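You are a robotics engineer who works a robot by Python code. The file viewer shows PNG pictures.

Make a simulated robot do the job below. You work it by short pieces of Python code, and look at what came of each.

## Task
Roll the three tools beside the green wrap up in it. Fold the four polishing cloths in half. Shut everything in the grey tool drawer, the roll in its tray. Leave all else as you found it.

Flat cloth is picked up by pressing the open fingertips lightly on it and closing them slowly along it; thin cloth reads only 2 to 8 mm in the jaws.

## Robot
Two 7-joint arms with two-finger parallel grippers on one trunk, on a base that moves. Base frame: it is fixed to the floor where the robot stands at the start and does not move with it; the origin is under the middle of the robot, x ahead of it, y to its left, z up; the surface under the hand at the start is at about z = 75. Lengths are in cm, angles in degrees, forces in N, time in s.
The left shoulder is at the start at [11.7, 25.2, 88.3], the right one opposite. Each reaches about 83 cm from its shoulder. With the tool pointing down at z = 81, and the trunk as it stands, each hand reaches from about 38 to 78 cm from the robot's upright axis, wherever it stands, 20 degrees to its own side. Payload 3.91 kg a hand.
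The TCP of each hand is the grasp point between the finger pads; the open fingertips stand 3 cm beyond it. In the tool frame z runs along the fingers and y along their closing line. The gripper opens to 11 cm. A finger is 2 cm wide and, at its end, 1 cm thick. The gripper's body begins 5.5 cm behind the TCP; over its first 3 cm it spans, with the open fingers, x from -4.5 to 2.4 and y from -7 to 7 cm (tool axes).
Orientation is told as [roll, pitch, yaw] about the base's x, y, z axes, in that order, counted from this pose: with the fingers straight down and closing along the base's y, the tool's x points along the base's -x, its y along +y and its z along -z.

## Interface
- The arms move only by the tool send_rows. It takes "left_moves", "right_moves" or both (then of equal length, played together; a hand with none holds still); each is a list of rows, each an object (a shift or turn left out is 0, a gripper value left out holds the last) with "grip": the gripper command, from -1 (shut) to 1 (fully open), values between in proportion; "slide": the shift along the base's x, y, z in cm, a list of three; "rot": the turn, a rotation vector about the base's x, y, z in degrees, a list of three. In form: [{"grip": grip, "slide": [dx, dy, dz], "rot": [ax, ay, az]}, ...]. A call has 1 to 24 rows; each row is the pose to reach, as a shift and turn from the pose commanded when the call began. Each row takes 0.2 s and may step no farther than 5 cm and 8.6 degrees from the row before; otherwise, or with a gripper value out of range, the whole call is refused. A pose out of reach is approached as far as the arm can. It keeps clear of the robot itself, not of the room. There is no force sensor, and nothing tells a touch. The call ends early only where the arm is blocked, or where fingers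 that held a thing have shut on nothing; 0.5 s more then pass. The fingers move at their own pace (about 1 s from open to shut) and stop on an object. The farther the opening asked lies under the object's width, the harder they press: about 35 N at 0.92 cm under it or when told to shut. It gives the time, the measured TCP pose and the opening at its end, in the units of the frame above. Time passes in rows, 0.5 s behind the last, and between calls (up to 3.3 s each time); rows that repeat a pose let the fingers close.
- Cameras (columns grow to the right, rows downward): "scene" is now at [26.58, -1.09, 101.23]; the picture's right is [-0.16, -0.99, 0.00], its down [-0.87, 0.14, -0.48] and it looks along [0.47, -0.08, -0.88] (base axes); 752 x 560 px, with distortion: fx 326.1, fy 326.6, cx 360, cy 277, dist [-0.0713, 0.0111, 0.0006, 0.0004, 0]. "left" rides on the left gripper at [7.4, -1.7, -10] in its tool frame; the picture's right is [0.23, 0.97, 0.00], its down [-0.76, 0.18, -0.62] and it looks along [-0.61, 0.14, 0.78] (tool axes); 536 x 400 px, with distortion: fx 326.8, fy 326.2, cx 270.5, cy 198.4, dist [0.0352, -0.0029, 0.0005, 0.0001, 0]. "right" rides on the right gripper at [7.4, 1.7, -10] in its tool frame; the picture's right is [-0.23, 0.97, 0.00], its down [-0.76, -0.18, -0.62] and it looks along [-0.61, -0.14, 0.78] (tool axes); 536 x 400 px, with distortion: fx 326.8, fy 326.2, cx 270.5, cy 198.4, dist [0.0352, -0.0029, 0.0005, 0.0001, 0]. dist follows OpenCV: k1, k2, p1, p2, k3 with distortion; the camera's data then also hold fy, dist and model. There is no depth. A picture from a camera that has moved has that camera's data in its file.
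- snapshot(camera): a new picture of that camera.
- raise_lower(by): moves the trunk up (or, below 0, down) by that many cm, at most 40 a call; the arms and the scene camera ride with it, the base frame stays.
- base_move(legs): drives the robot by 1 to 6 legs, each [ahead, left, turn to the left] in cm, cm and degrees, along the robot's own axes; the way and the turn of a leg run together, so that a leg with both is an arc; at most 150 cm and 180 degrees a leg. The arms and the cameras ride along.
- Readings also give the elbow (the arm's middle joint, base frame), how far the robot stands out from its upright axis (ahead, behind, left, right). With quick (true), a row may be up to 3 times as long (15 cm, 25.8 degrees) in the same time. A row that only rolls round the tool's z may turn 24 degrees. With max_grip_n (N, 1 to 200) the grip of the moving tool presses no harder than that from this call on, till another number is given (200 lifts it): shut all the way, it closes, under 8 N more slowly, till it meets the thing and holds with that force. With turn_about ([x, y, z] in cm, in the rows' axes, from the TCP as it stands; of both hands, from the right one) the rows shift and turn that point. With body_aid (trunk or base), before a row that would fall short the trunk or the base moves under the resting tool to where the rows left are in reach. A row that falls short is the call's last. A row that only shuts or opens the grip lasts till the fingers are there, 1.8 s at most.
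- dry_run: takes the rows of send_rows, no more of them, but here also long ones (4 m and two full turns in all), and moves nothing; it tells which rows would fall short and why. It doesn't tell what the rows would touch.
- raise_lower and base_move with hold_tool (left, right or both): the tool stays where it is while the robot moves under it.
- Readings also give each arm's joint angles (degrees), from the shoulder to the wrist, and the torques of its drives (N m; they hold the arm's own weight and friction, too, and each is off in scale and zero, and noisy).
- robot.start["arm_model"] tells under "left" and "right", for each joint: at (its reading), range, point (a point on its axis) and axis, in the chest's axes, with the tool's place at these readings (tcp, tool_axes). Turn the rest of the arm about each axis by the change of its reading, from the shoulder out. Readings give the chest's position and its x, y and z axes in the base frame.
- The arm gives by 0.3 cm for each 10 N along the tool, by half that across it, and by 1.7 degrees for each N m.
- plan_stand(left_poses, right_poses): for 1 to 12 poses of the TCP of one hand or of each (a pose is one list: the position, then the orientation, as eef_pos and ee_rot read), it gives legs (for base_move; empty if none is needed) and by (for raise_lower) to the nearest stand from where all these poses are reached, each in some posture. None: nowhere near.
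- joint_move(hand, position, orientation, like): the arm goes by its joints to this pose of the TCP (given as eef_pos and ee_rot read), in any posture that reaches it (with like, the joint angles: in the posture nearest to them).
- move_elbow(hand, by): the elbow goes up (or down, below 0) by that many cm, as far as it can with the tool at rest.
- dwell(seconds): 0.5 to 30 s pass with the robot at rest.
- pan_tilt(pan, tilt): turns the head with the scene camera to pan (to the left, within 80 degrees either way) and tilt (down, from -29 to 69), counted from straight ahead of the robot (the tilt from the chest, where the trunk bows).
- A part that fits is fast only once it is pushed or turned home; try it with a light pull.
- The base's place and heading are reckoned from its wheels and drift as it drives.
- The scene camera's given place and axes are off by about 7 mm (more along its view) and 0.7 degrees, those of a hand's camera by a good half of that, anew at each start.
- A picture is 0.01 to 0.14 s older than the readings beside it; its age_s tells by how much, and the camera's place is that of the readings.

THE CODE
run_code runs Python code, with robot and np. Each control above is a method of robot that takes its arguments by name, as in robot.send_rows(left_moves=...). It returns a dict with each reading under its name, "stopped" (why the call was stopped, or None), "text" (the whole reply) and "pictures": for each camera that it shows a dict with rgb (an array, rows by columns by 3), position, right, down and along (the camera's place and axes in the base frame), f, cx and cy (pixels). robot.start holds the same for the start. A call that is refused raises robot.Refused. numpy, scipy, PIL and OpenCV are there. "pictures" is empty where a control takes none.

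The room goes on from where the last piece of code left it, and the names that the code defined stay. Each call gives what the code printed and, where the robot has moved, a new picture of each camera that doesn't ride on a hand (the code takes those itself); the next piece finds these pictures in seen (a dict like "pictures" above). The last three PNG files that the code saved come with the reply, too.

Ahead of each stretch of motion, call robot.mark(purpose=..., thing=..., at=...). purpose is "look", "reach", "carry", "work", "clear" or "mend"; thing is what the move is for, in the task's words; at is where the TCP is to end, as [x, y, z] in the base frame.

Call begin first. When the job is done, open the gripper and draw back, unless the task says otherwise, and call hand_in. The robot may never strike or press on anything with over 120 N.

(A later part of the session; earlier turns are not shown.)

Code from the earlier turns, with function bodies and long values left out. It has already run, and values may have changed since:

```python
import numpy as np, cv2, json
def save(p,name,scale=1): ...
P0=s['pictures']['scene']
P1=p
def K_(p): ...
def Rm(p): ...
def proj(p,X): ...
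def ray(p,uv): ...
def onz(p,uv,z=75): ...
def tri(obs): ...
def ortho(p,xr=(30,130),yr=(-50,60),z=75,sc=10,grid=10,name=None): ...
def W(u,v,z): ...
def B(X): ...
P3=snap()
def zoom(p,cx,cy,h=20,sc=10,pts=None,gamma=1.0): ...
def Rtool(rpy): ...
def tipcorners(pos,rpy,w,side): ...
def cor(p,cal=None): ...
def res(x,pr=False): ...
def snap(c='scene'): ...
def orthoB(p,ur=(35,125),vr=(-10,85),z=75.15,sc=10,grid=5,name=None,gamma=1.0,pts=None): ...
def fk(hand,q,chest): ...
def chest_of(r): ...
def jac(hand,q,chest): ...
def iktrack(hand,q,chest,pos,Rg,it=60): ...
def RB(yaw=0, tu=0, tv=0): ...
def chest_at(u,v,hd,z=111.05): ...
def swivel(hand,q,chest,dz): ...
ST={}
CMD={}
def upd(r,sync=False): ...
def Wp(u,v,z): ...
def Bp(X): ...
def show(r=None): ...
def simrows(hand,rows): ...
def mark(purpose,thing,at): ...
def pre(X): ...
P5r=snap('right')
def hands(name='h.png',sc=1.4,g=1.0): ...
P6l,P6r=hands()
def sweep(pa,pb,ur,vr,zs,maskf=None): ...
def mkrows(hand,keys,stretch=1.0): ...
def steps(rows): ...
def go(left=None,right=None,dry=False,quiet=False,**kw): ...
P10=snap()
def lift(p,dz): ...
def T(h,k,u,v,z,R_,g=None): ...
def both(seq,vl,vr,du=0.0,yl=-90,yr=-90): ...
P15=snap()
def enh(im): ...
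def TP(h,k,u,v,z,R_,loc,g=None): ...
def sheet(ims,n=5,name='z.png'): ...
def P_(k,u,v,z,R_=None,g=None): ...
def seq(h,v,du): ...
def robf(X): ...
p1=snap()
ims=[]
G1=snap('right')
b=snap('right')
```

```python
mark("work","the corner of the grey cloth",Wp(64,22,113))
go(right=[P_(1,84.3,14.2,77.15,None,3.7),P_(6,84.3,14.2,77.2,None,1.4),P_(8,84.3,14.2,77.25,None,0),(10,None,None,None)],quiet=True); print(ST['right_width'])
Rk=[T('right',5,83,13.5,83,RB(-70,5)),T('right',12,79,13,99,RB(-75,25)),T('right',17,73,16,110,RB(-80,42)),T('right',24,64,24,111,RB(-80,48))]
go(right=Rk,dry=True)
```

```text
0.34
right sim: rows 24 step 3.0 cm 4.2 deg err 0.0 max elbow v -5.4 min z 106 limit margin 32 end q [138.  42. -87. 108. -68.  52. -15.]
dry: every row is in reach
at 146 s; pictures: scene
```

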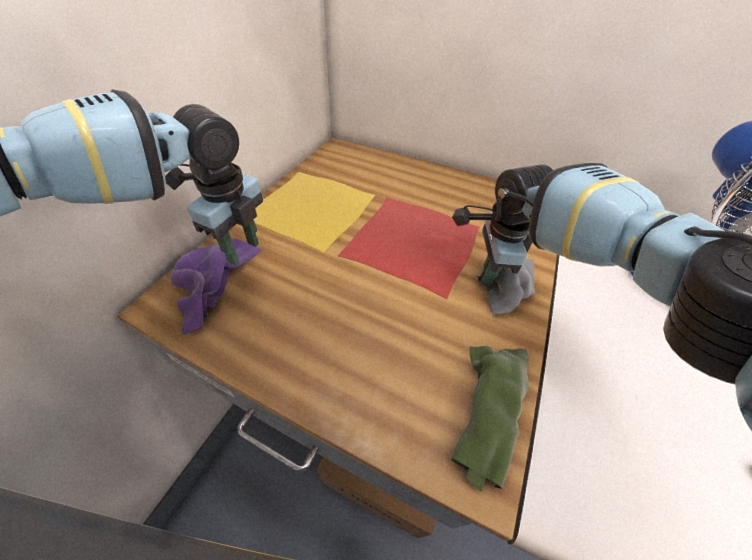

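```python
go(right=Rk)
G2=snap(); G2r=snap('right'); G2l=snap('left'); q=proj(G2,Wp(64,24,96))[0]; save(zoom(G2,*q,h=130,sc=4,gamma=0.7),'s.png'); sheet([G2l['rgb'],G2r['rgb']],2,'h.png')
```

```text
l tcp [62.02 56.   87.01] d [ 0.    0.   -0.02] rot err 0.0 w 4.31 elb [ 32.5  63.2 111.7] q [ 124   39 -105   78   96  -79  -71] tq [20.16 -0.4   8.63  1.19  0.03 -0.06  0.11]
r tcp [ 63.94  21.73 112.56] d [-0.06 -0.04  0.02] rot err 0.3 w 0.34 elb [ 59.1 -22.3 119.3] q [139  43 -88 108 -68  52 -15] tq [13.87 -1.51 12.28 -1.43  0.34 -0.75  0.18]
t 151.1 stopped None chest [22.23, 3.67, 111.33]
at 152 s; pictures: scene, s.png, h.png
```

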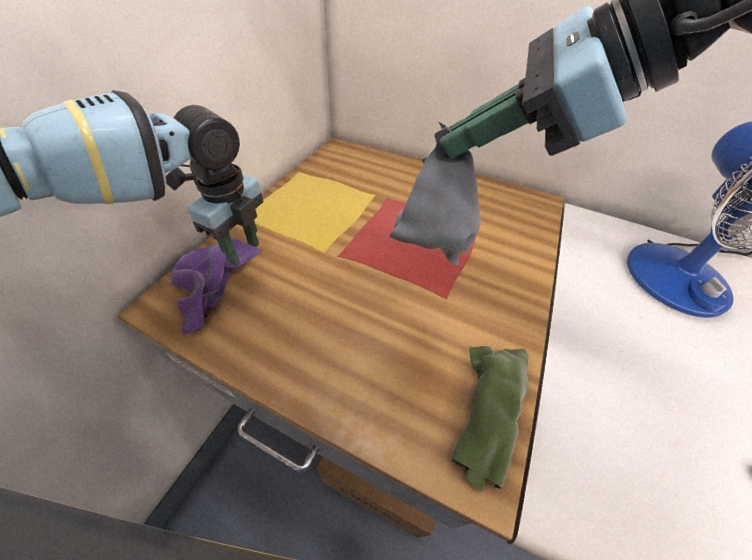

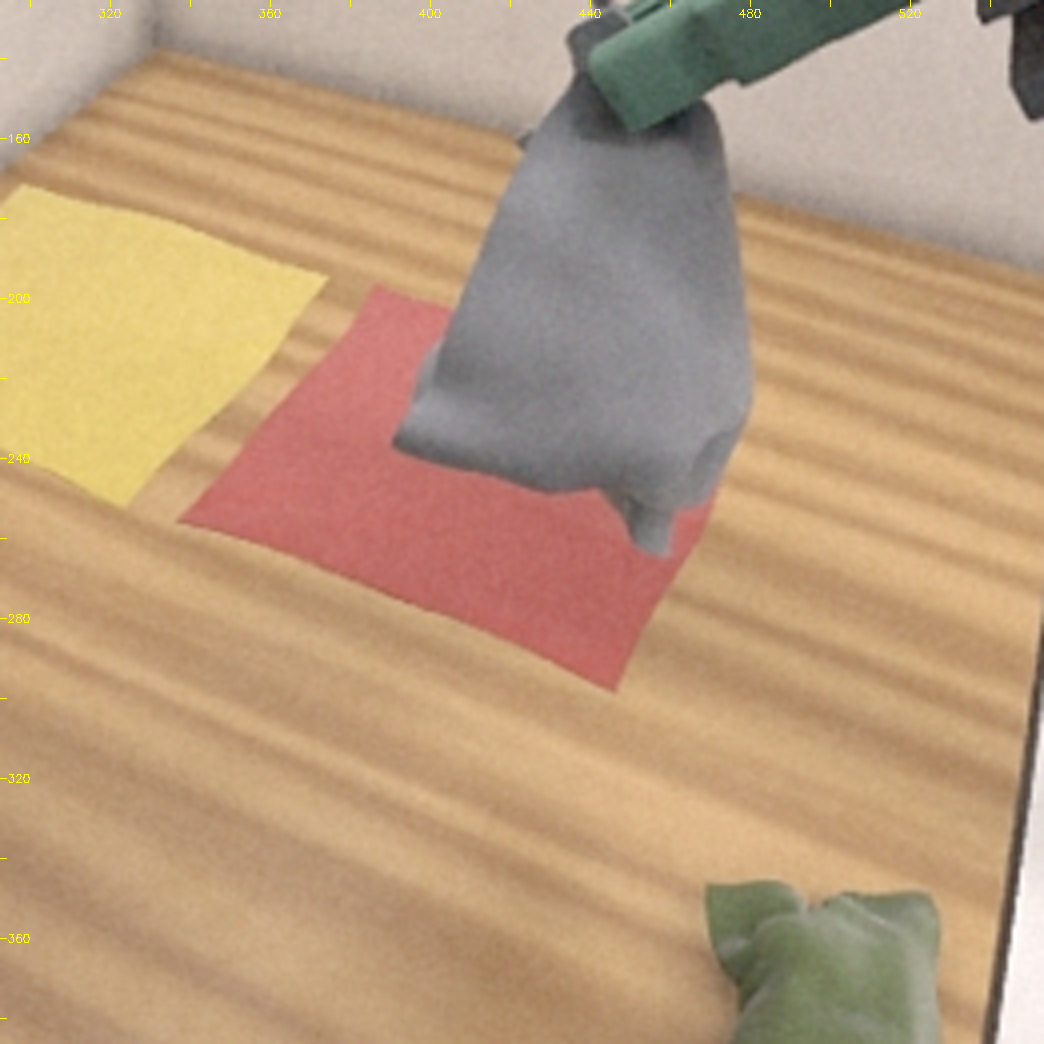

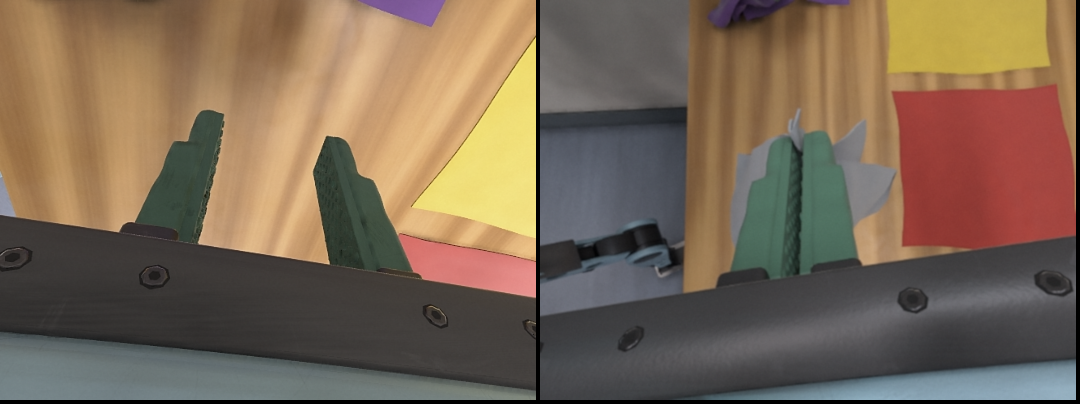

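```python
sheet([enh(zoom(G2r,280,170,h=100,sc=4)),enh(zoom(G2,440,190,h=80,sc=5))],2)
for uv in[(325,121),(356,170)]:
    X,e=tri([(lift(G2r,0.5),uv),(G2,(422,161))]); print(Bp(X),e)
```

```text
[ 67.43  27.06 106.77] [array([-0.1, -0.5]), array([0.2, 0.1])]
[ 69.07  25.93 105.68] [array([ -4.8, -25.9]), array([12.5,  4.8])]
at 152 s; pictures: z.png
```

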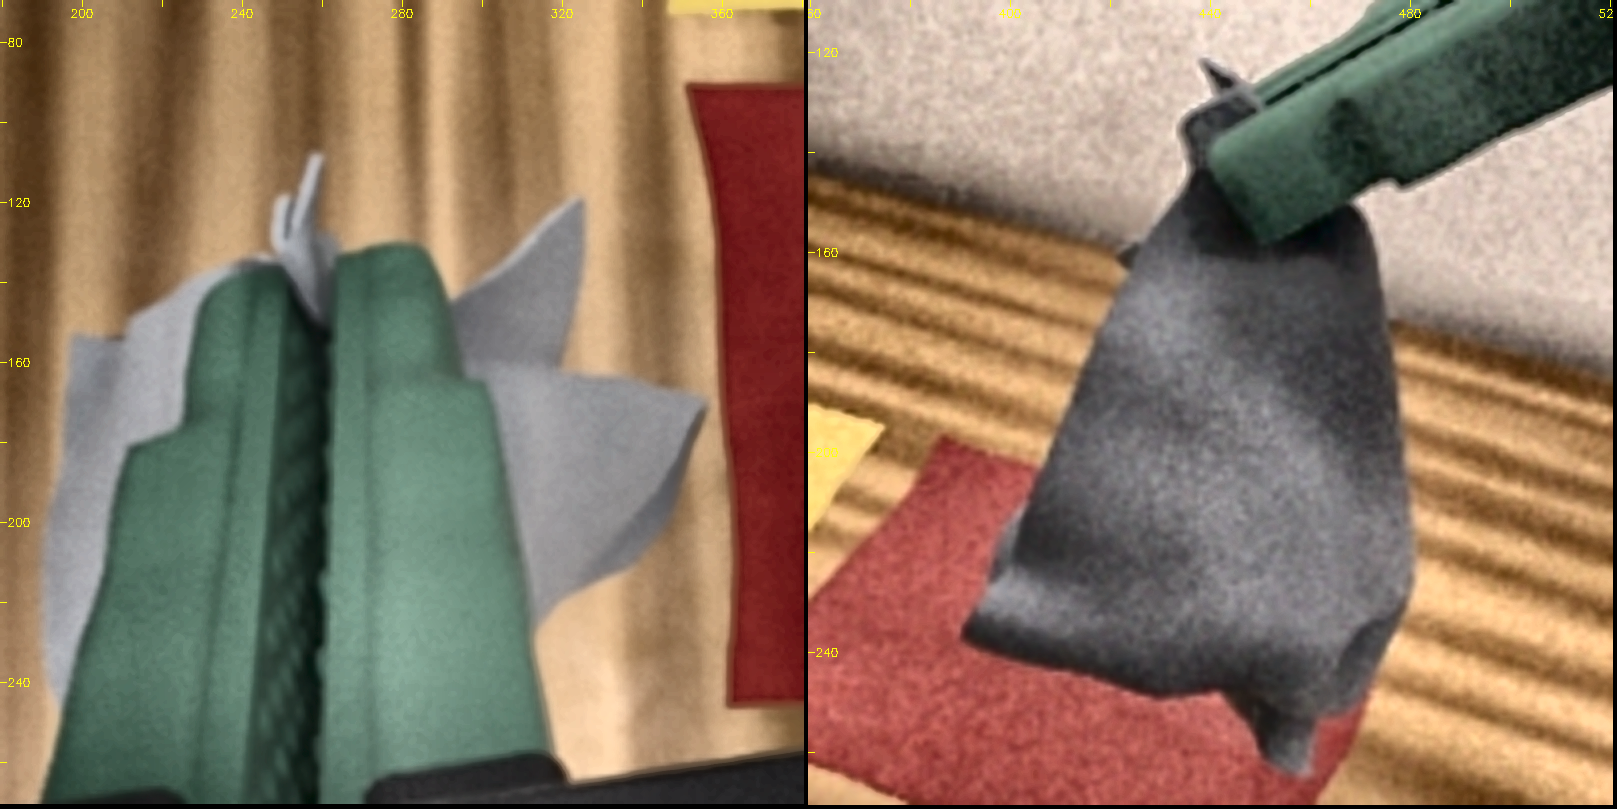

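```python
mark("reach","a free corner of the grey cloth",Wp(67.4,28,107))
Lk=[P_(18,67,41,107,RB(-90,-72),4.0)]
go(Lk,dry=True)
```

```text
left sim: rows 18 step 1.7 cm 4.9 deg err 0.0 max elbow v 63.2 min z 109 limit margin 13 end q [115.  30. -75.  57. 151. -86. -80.]
dry: every row is in reach
at 152 s; pictures: scene
```

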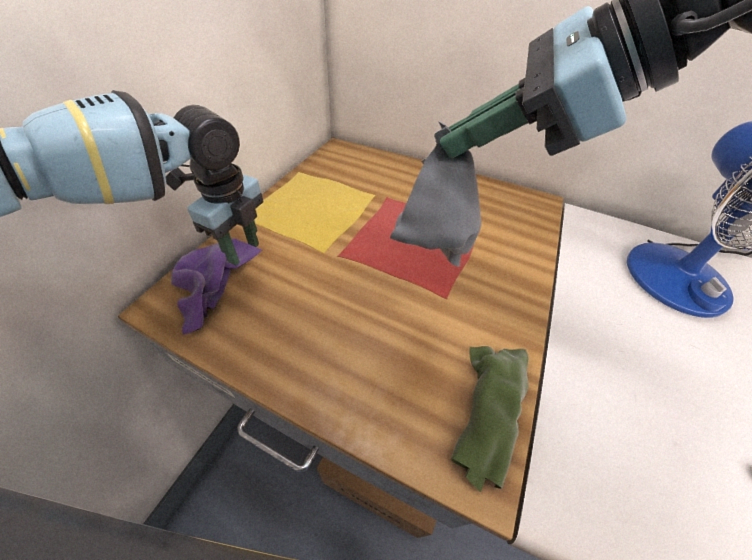

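```python
go(Lk)
G3=snap(); G3r=snap('right'); G3l=snap('left'); save(enh(G3l['rgb']),'h.png',2.2)
```

```text
l tcp [ 66.98  41.02 107.02] d [-0.02  0.02  0.02] rot err 0.3 w 4.0 elb [ 36.6  59.4 107.6] q [112  29 -69  57 146 -88 -77] tq [21.34  1.24  7.71  3.9   0.93  0.2   0.13]
r tcp [ 64.03  21.79 112.54] d [0.03 0.02 0.  ] rot err 0.2 w 0.34 elb [ 59.1 -22.3 119.2] q [139  42 -88 108 -68  52 -15] tq [14.04 -1.78 12.13 -0.8   0.25 -0.81  0.18]
t 157.0 stopped None chest [22.25, 3.7, 111.27]
at 157 s; pictures: scene, h.png
```

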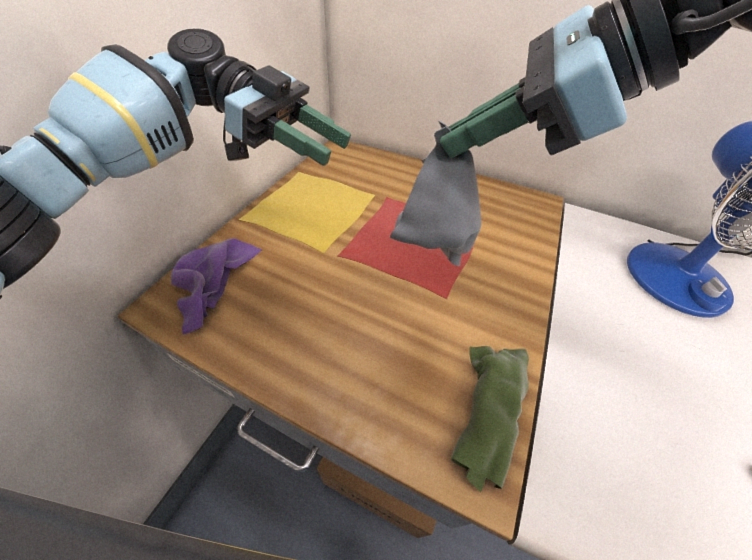

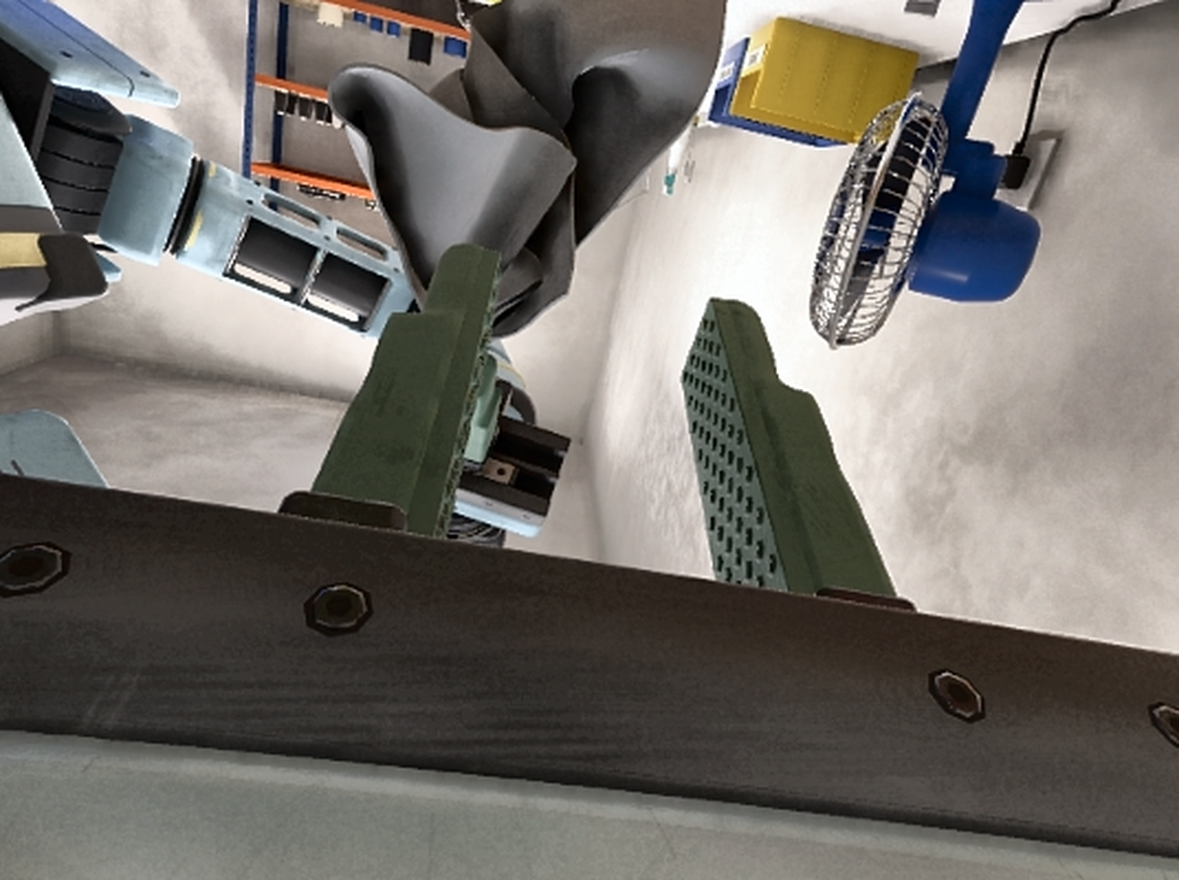

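```python
z_=zoom(G3l,240,80,h=100,sc=6,gamma=0.55); save(z_,'a.png')
for uv in[(261,73),(259,110),(262,72),(214,5),(150,42)]:
    X,e=tri([(lift(G2r,0.5),(325,121)),(G2,(422,161)),(G3l,uv)]); print(uv,Bp(X),e)
print(proj(G3l,Wp(67.43,27.06,106.77)),proj(G3l,Wp(64,24,111)))
```

```text
(261, 73) [ 67.49  27.55 104.84] [array([-3.3,  4.5]), array([-5.8, 13.8]), array([ 9.8, 26. ])]
(259, 110) [ 67.28  27.12 106.31] [array([-3.7,  1.8]), array([-1.3,  4.3]), array([4.5, 7.9])]
(262, 72) [ 67.53  27.57 104.78] [array([-2.8,  4.4]), array([-6., 14.]), array([ 9.6, 26.3])]
(214, 5) [ 66.29  28.25 103.39] [array([-23.9,   3.9]), array([-16.4,  27.7]), array([45. , 69.3])]
(150, 42) [ 64.12  27.66 105.61] [array([-56.7,   0.8]), array([-16.4,  21.6]), array([72.9, 57.7])]
[[264.16 124.23]] [[214.19 158.99]]
at 157 s; pictures: a.png
```

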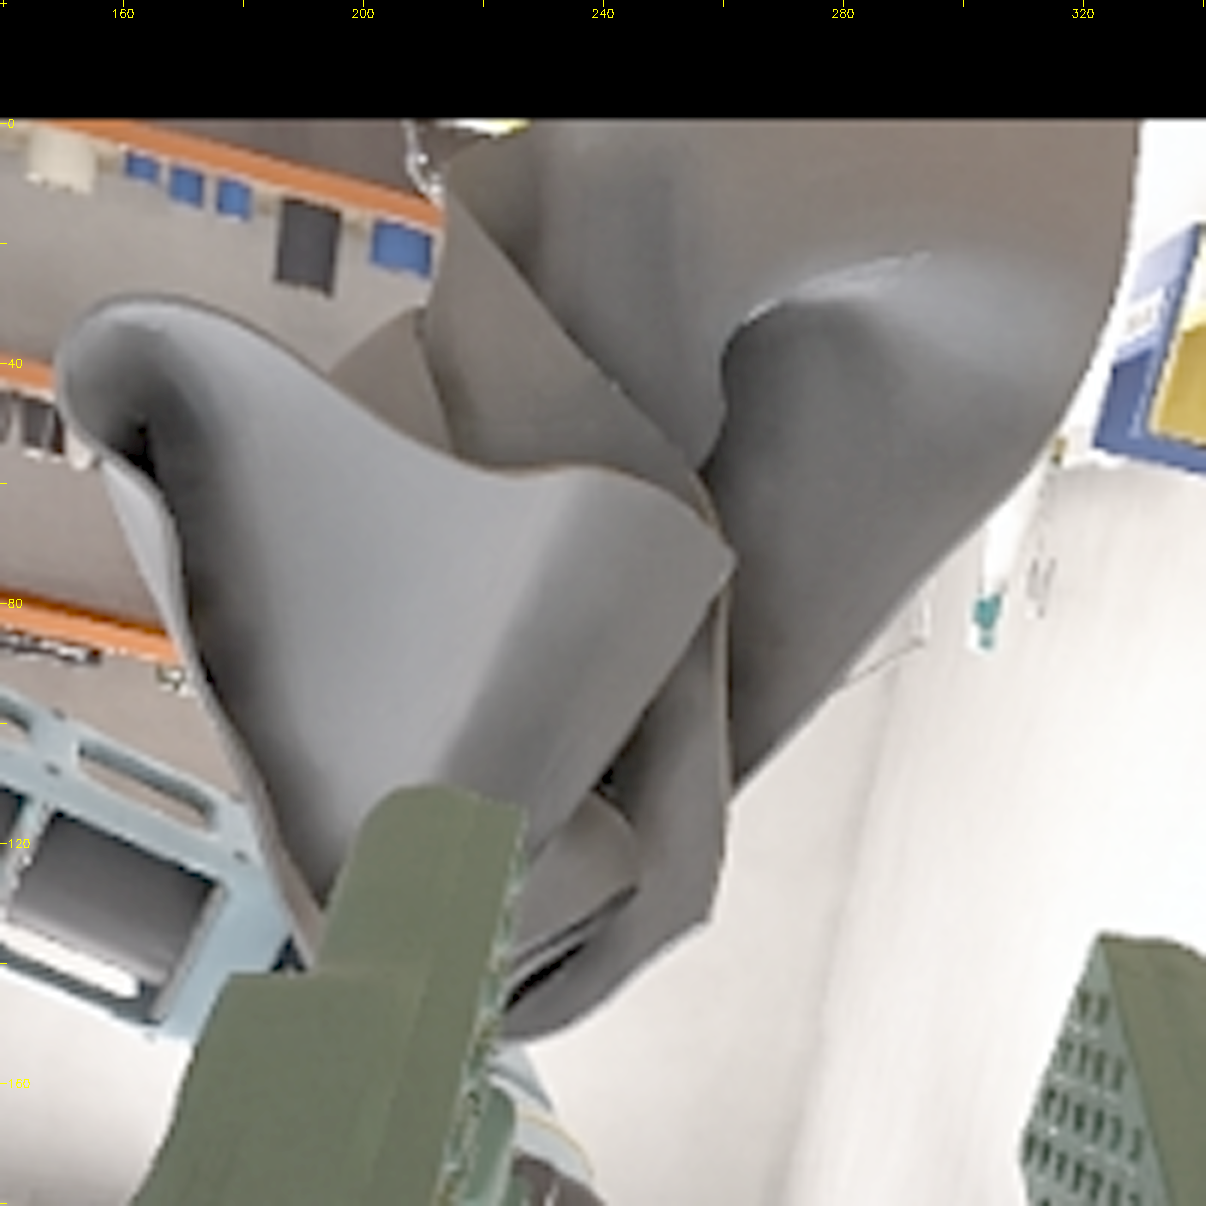

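```python
for ur_ in[(325,119.5),(356,169)]:
  for ul in[(262,73),(257.5,133)]:
    X,e=tri([(lift(G3r,0.5),ur_),(G3l,ul)]); print(ur_,ul,Bp(X),e,proj(G3,X))
sheet([enh(zoom(G3r,280,170,h=100,sc=4)),enh(zoom(G3,440,190,h=80,sc=5))],2)
```

```text
(325, 119.5) (262, 73) [ 67.18  28.47 103.39] [array([-10.8,   1.7]), array([9.9, 4.3])] [[406.85 184.23]]
(325, 119.5) (257.5, 133) [ 67.19  26.76 107.59] [array([-2. ,  0.4]), array([1.3, 0.6])] [[425.36 155.59]]
(356, 169) (262, 73) [ 68.12  24.76 103.58] [array([-24. ,   3.3]), array([17.4,  9.1])] [[438.67 187.21]]
(356, 169) (257.5, 133) [ 67.94  23.62 108.24] [array([-13.2,   2.7]), array([6.8, 3.5])] [[455.83 154.15]]
at 157 s; pictures: z.png
```

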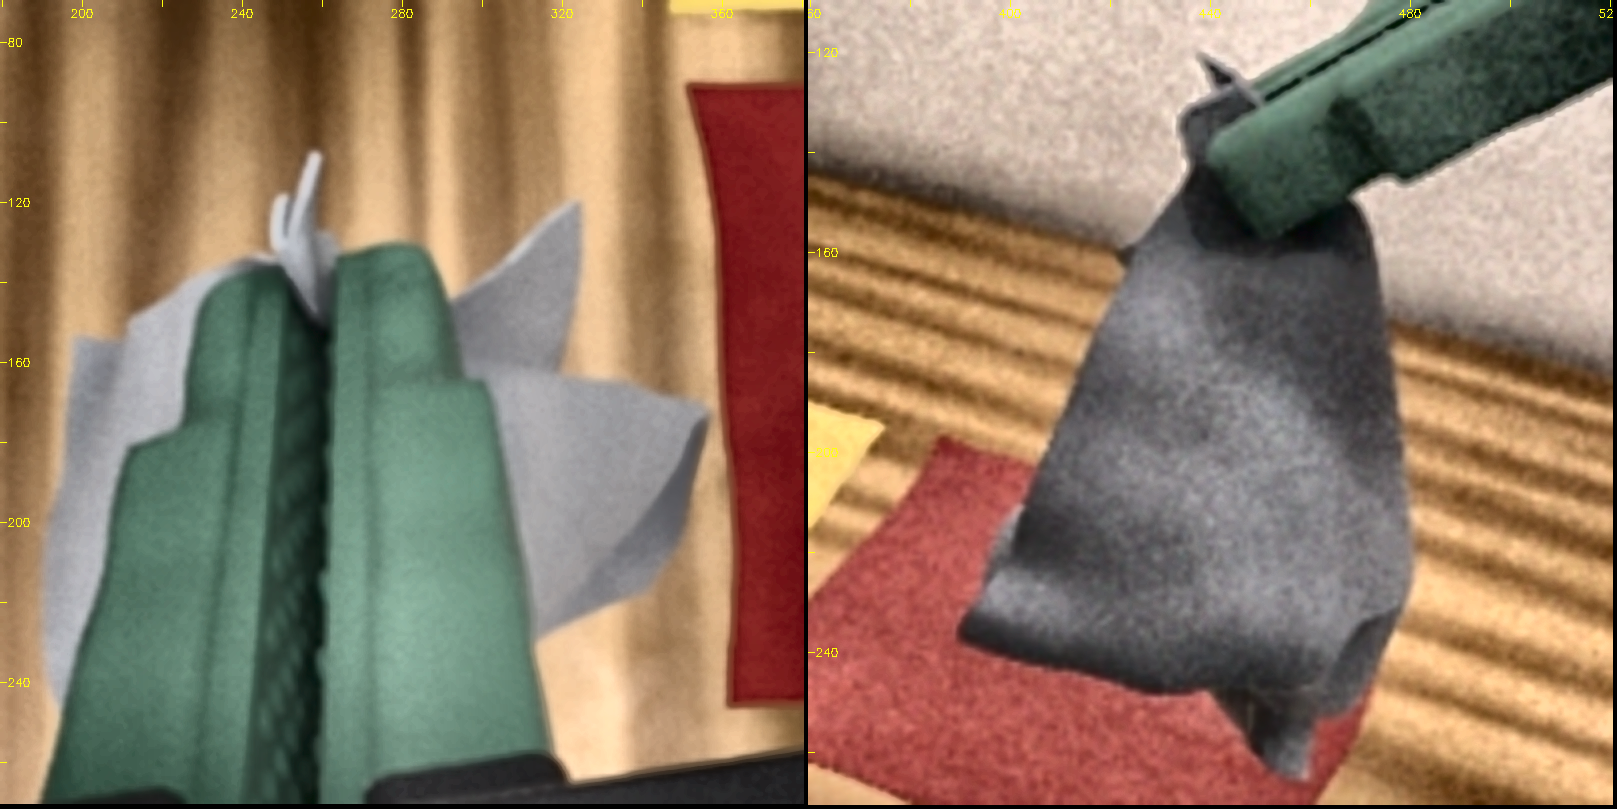

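```python
RL=RB(-90,-72)
go([(6,Wp(67.0,31,107.6)-3*RL[:,2],RL,2.8)])
G4l=snap('left'); G4r=snap('right'); G4=snap()
save(zoom(G4l,265,120,h=125,sc=5,gamma=0.55,pts=proj(G4l,Wp(67.2,26.8,107.6))),'a.png'); sheet([enh(zoom(G4r,290,120,h=100,sc=4)),enh(zoom(G4,420,170,h=80,sc=5))],2)
```

```text
l tcp [ 66.97  33.84 108.5 ] d [-0.03 -0.02 -0.03] rot err 0.3 w 2.8 elb [ 37.9  58.  106.6] q [110  26 -64  66 140 -80 -69] tq [21.37  0.51  7.84  3.11  0.83  0.3   0.06]
r tcp [ 64.03  21.77 112.54] d [0.03 0.   0.  ] rot err 0.2 w 0.34 elb [ 59.1 -22.3 119.2] q [139  42 -88 108 -68  52 -15] tq [14.43 -2.03 11.89 -1.21  0.26 -0.82  0.21]
t 158.5 stopped None chest [22.24, 3.68, 111.27]
at 159 s; pictures: scene, a.png, z.png
```

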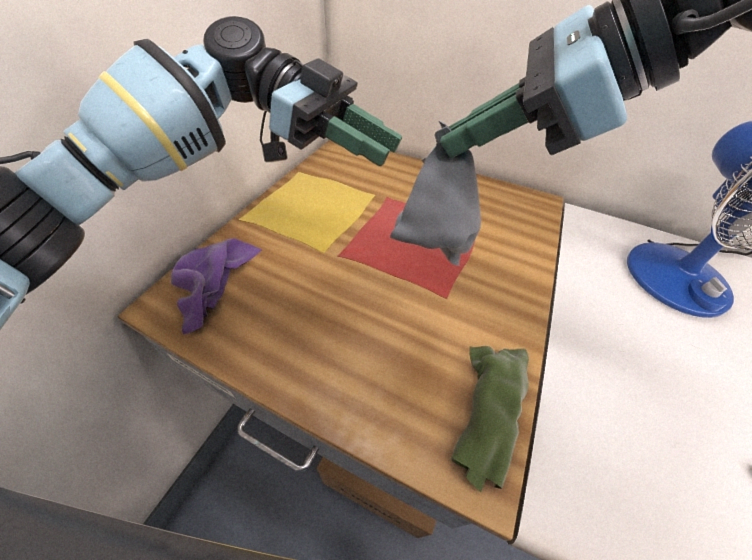

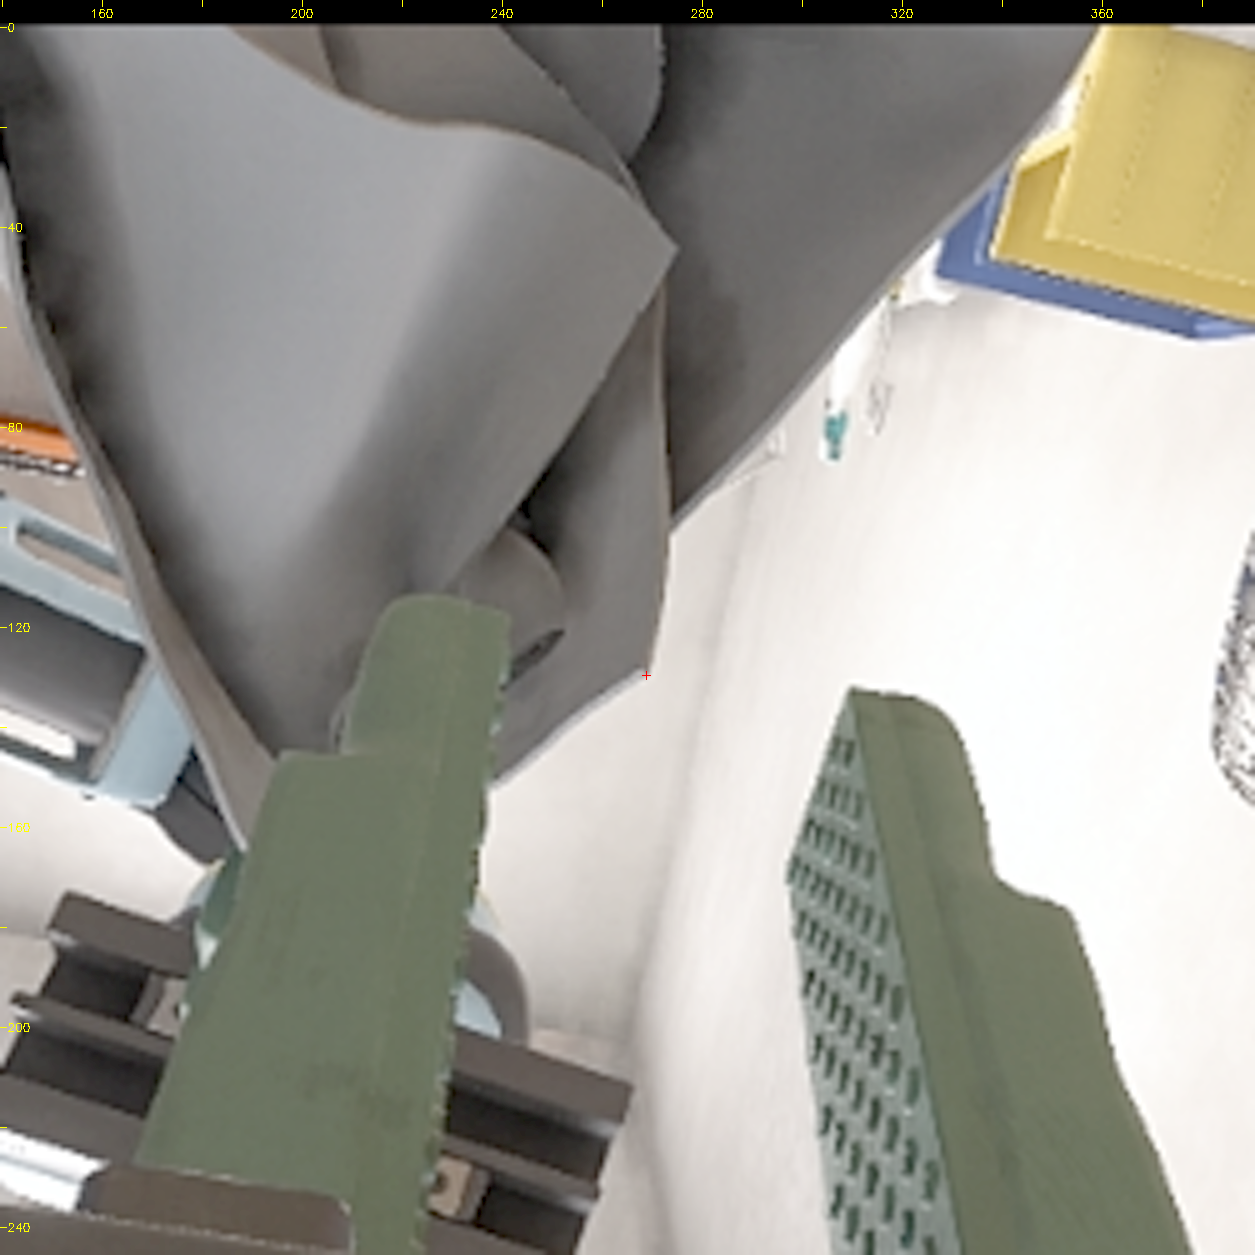

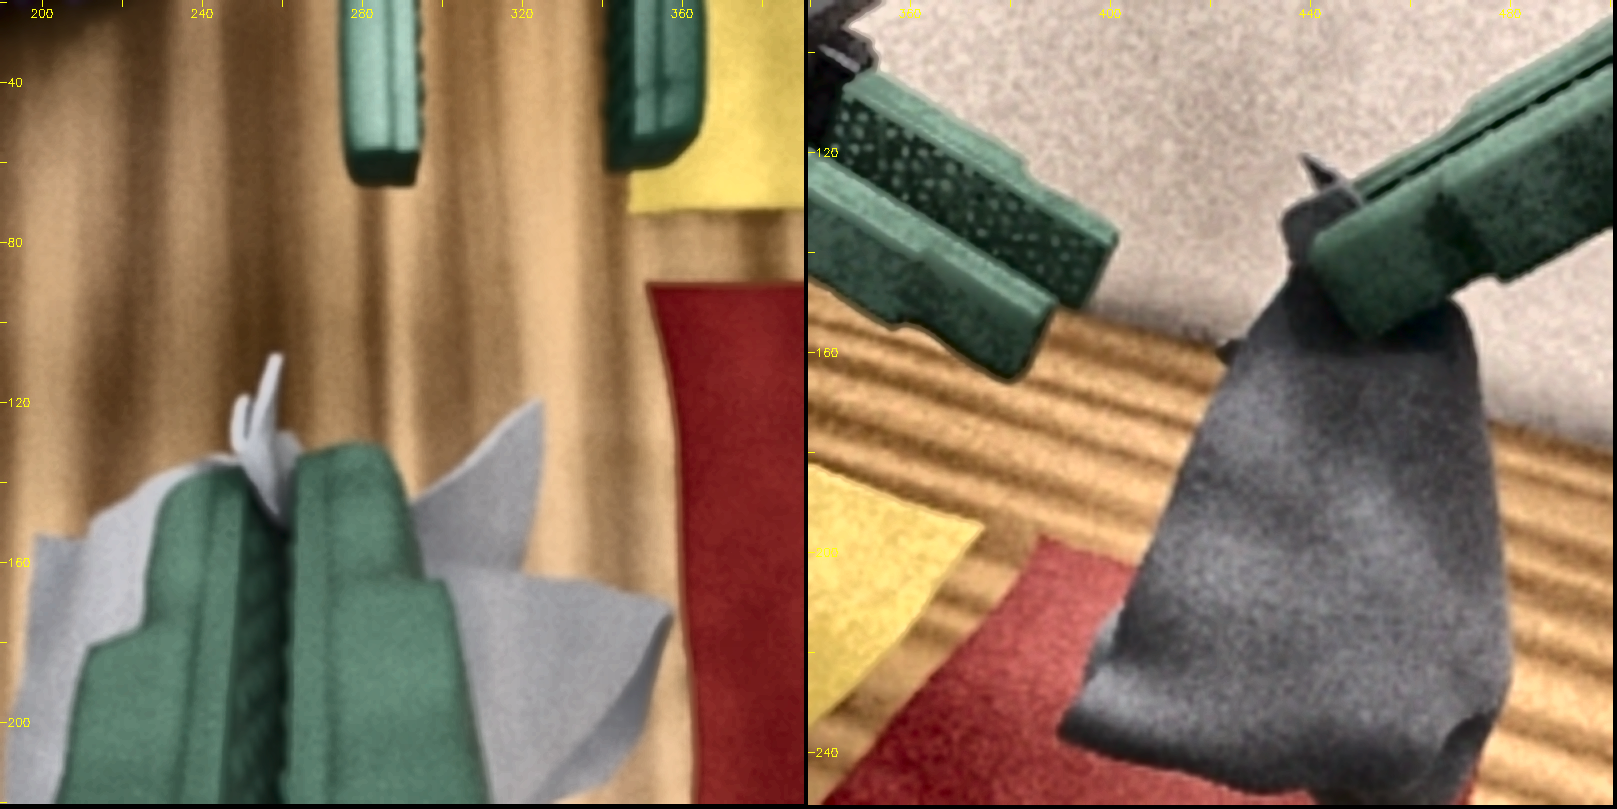

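```python
print('A',*[Bp(x_) if i==0 else x_ for i,x_ in enumerate(tri([(G3l,(262,73)),(G4l,(275,44.5))]))]); print('fold',Bp(tri([(G3l,(245.5,127)),(G4l,(252.5,121))])[0]))
go([(5,Wp(66.7,25.2,107.3)-3*RL[:,2],RL,2.8)],quiet=True)
a0=snap('left');b0=snap('right')
go([(1,None,None,0),(2,None,None,None)],max_grip_n=25)
a1=snap('left');b1=snap('right'); sheet([a0['rgb'],b0['rgb'],a1['rgb'],b1['rgb']],2,'h.png')
```

```text
A [ 66.62  25.8  103.24] [array([0.5, 0.3]), array([-0.7, -0.4])]
fold [ 66.08  28.83 107.04]
l tcp [ 66.68  28.06 108.22] d [-0.02  0.01 -0.01] rot err 0.2 w 0.2 elb [ 38.8  56.7 106.1] q [110  23 -66  72 139 -72 -65] tq [20.46  0.53  8.47  3.41  0.79  0.35  0.13]
r tcp [ 64.03  21.78 112.55] d [0.03 0.01 0.01] rot err 0.2 w 0.34 elb [ 59.1 -22.3 119.2] q [139  42 -88 108 -67  52 -15] tq [14.31 -2.13 12.49 -1.34  0.29 -0.77  0.23]
t 162.2 stopped None chest [22.25, 3.69, 111.23]
at 162 s; pictures: scene, h.png
```

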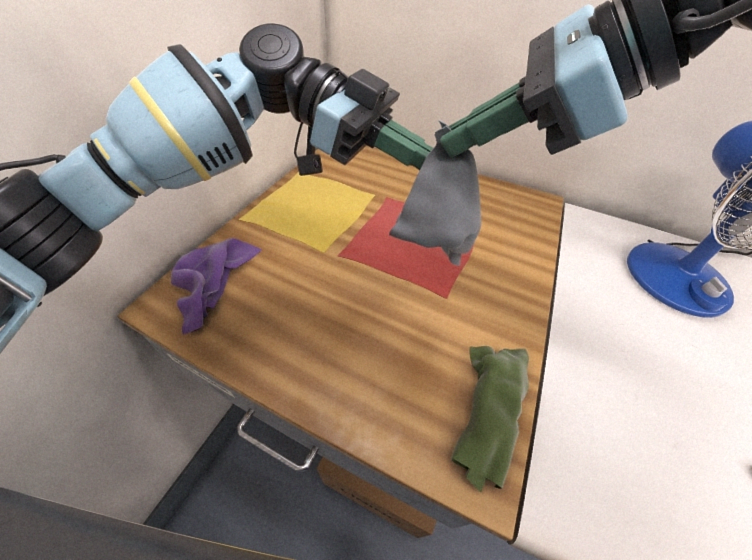

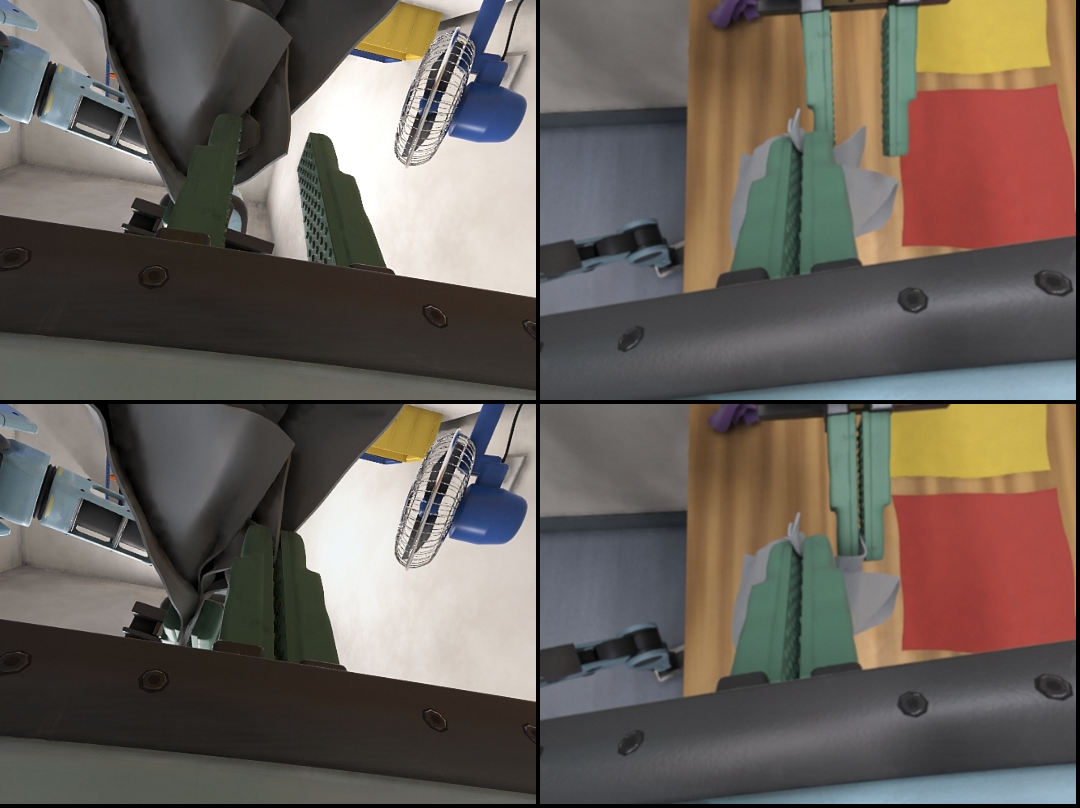

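```python
mark("work","the grey cloth",Wp(66,32,113))
p0,R0_=CMD['right']
go(right=[(3,None,None,3.5)],quiet=True)
Lk=[(3,None,None,None),(14,Wp(65,29,112)-3*RL[:,2],RL,None)]
Rk=[(4,p0-4*R0_[:,2],None,None),P_(14,64,9,101,RB(-90,62),4.0)]
go(Lk,Rk)
robot.dwell(seconds=1.0)
G5=snap(); G5r=snap('right'); G5l=snap('left'); q=proj(G5,Wp(65,29,96))[0]; save(zoom(G5,*q,h=130,sc=4,gamma=0.7),'s.png'); sheet([cv2.resize(enh(x_['rgb']),None,fx=1.5,fy=1.5) for x_ in(G5l,G5r)],2,'h.png')
```

```text
l tcp [ 64.92  31.91 112.95] d [-0.08  0.06  0.02] rot err 0.3 w 0.2 elb [ 37.3  58.8 108.5] q [114  28 -64  74 142 -76 -62] tq [20.87 -0.05  8.53  3.08  0.82  0.42  0.12]
r tcp [ 64.05   9.02 100.99] d [ 0.05  0.02 -0.01] rot err 0.4 w 3.84 elb [ 51.4 -35.9 109.8] q [117  72 -88 124 -60  34 -35] tq [10.17 -0.77 11.44  1.17  0.49 -0.79  0.16]
t 167.1 stopped None chest [22.24, 3.7, 111.29]
at 169 s; pictures: scene, s.png, h.png
```

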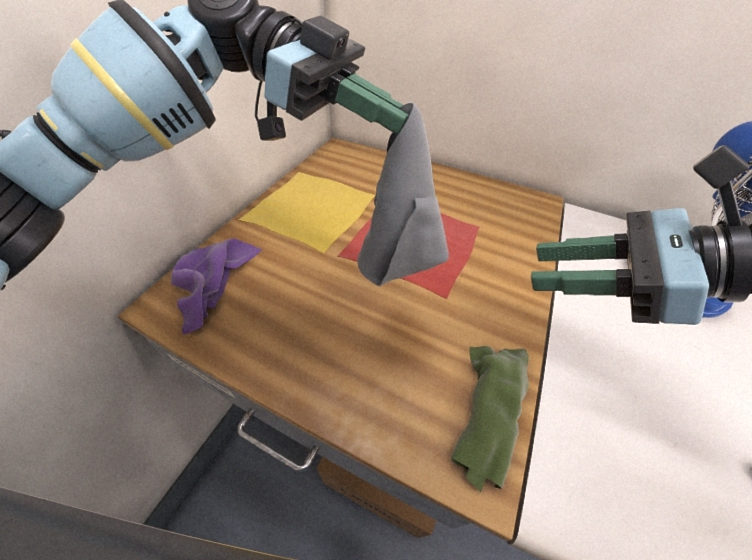

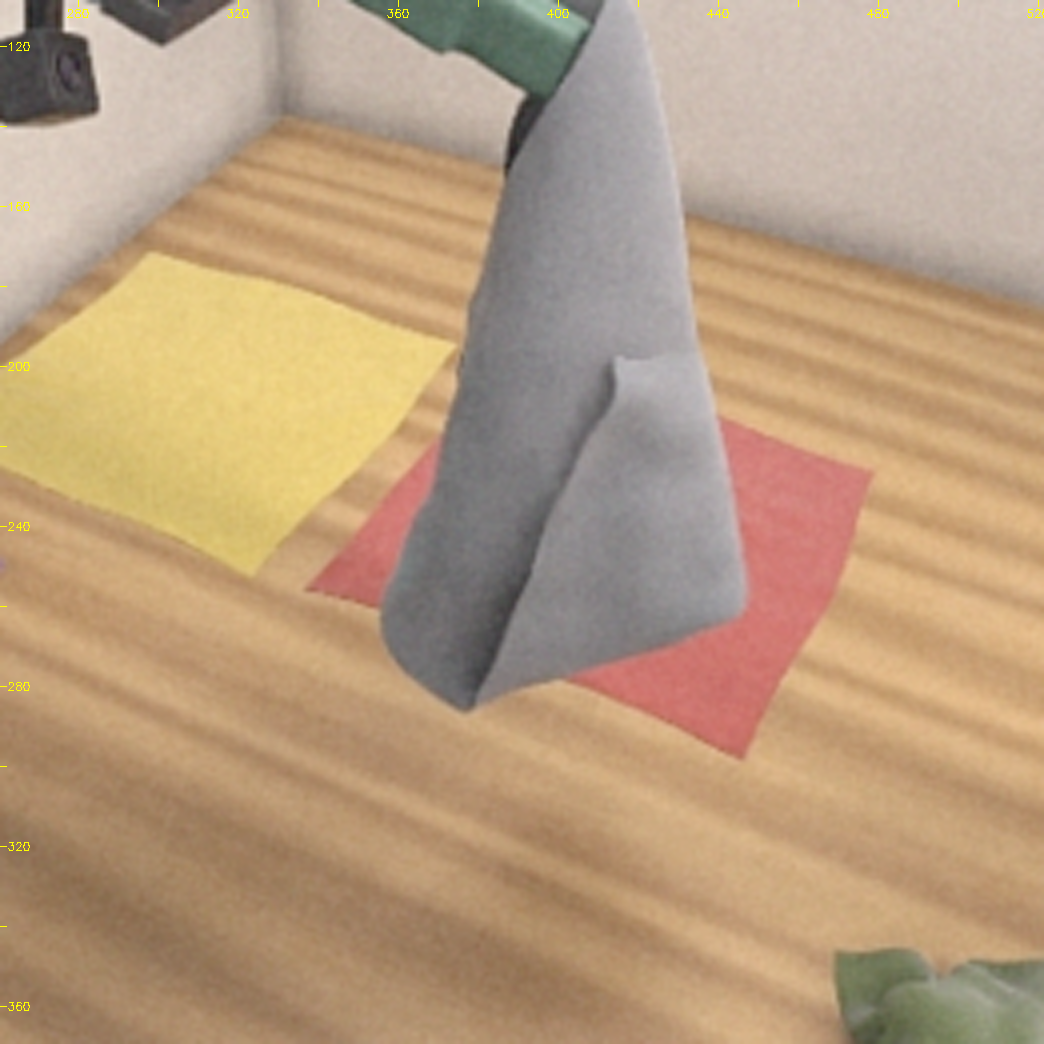

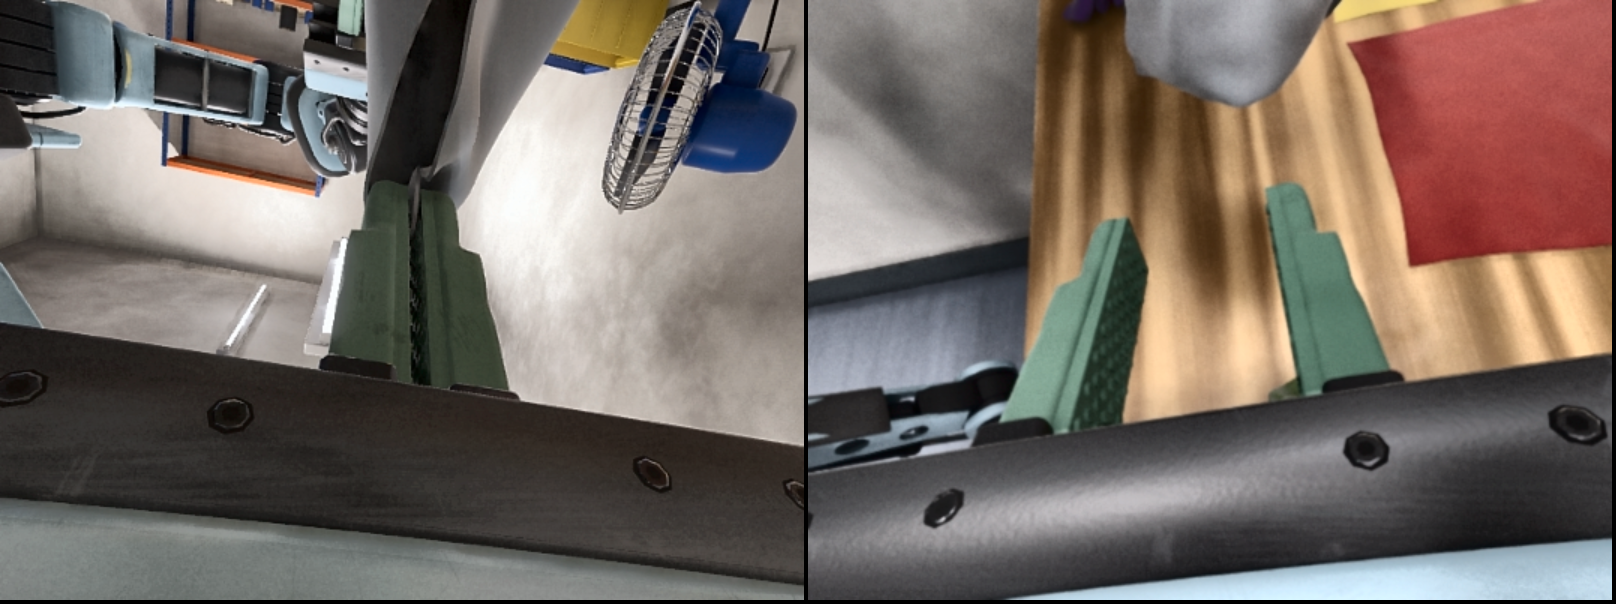

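```python
mark("work","the grey cloth",Wp(65,32,113))
rows=[{'grip':-1,'slide':[0,0,z]} for z in (5,-8,6,-8,5,0,0)]
r=robot.send_rows(left_moves=rows,quick=True); upd(r); show()
robot.dwell(seconds=1.0)
G6=snap(); G6r=snap('right'); G6l=snap('left'); q=proj(G6,Wp(65,29,94))[0]; save(zoom(G6,*q,h=130,sc=4,gamma=0.7),'s.png'); sheet([cv2.resize(enh(x_['rgb']),None,fx=1.5,fy=1.5) for x_ in(G6l,G6r)],2,'h.png')
```

```text
l tcp [ 64.97  31.9  112.99] d [-0.03  0.05  0.06] rot err 0.2 w 0.2 elb [ 37.3  58.8 108.7] q [114  28 -65  74 143 -76 -63] tq [20.42  0.27  8.13  2.79  0.87  0.35  0.07]
r tcp [ 64.04   9.03 101.02] d [0.04 0.03 0.02] rot err 0.4 w 3.84 elb [ 51.3 -35.9 109.8] q [117  72 -88 124 -60  34 -35] tq [10.41 -1.06 11.78  1.26  0.56 -0.76  0.2 ]
t 171.4 stopped None chest [22.28, 3.71, 111.28]
at 173 s; pictures: scene, s.png, h.png
```

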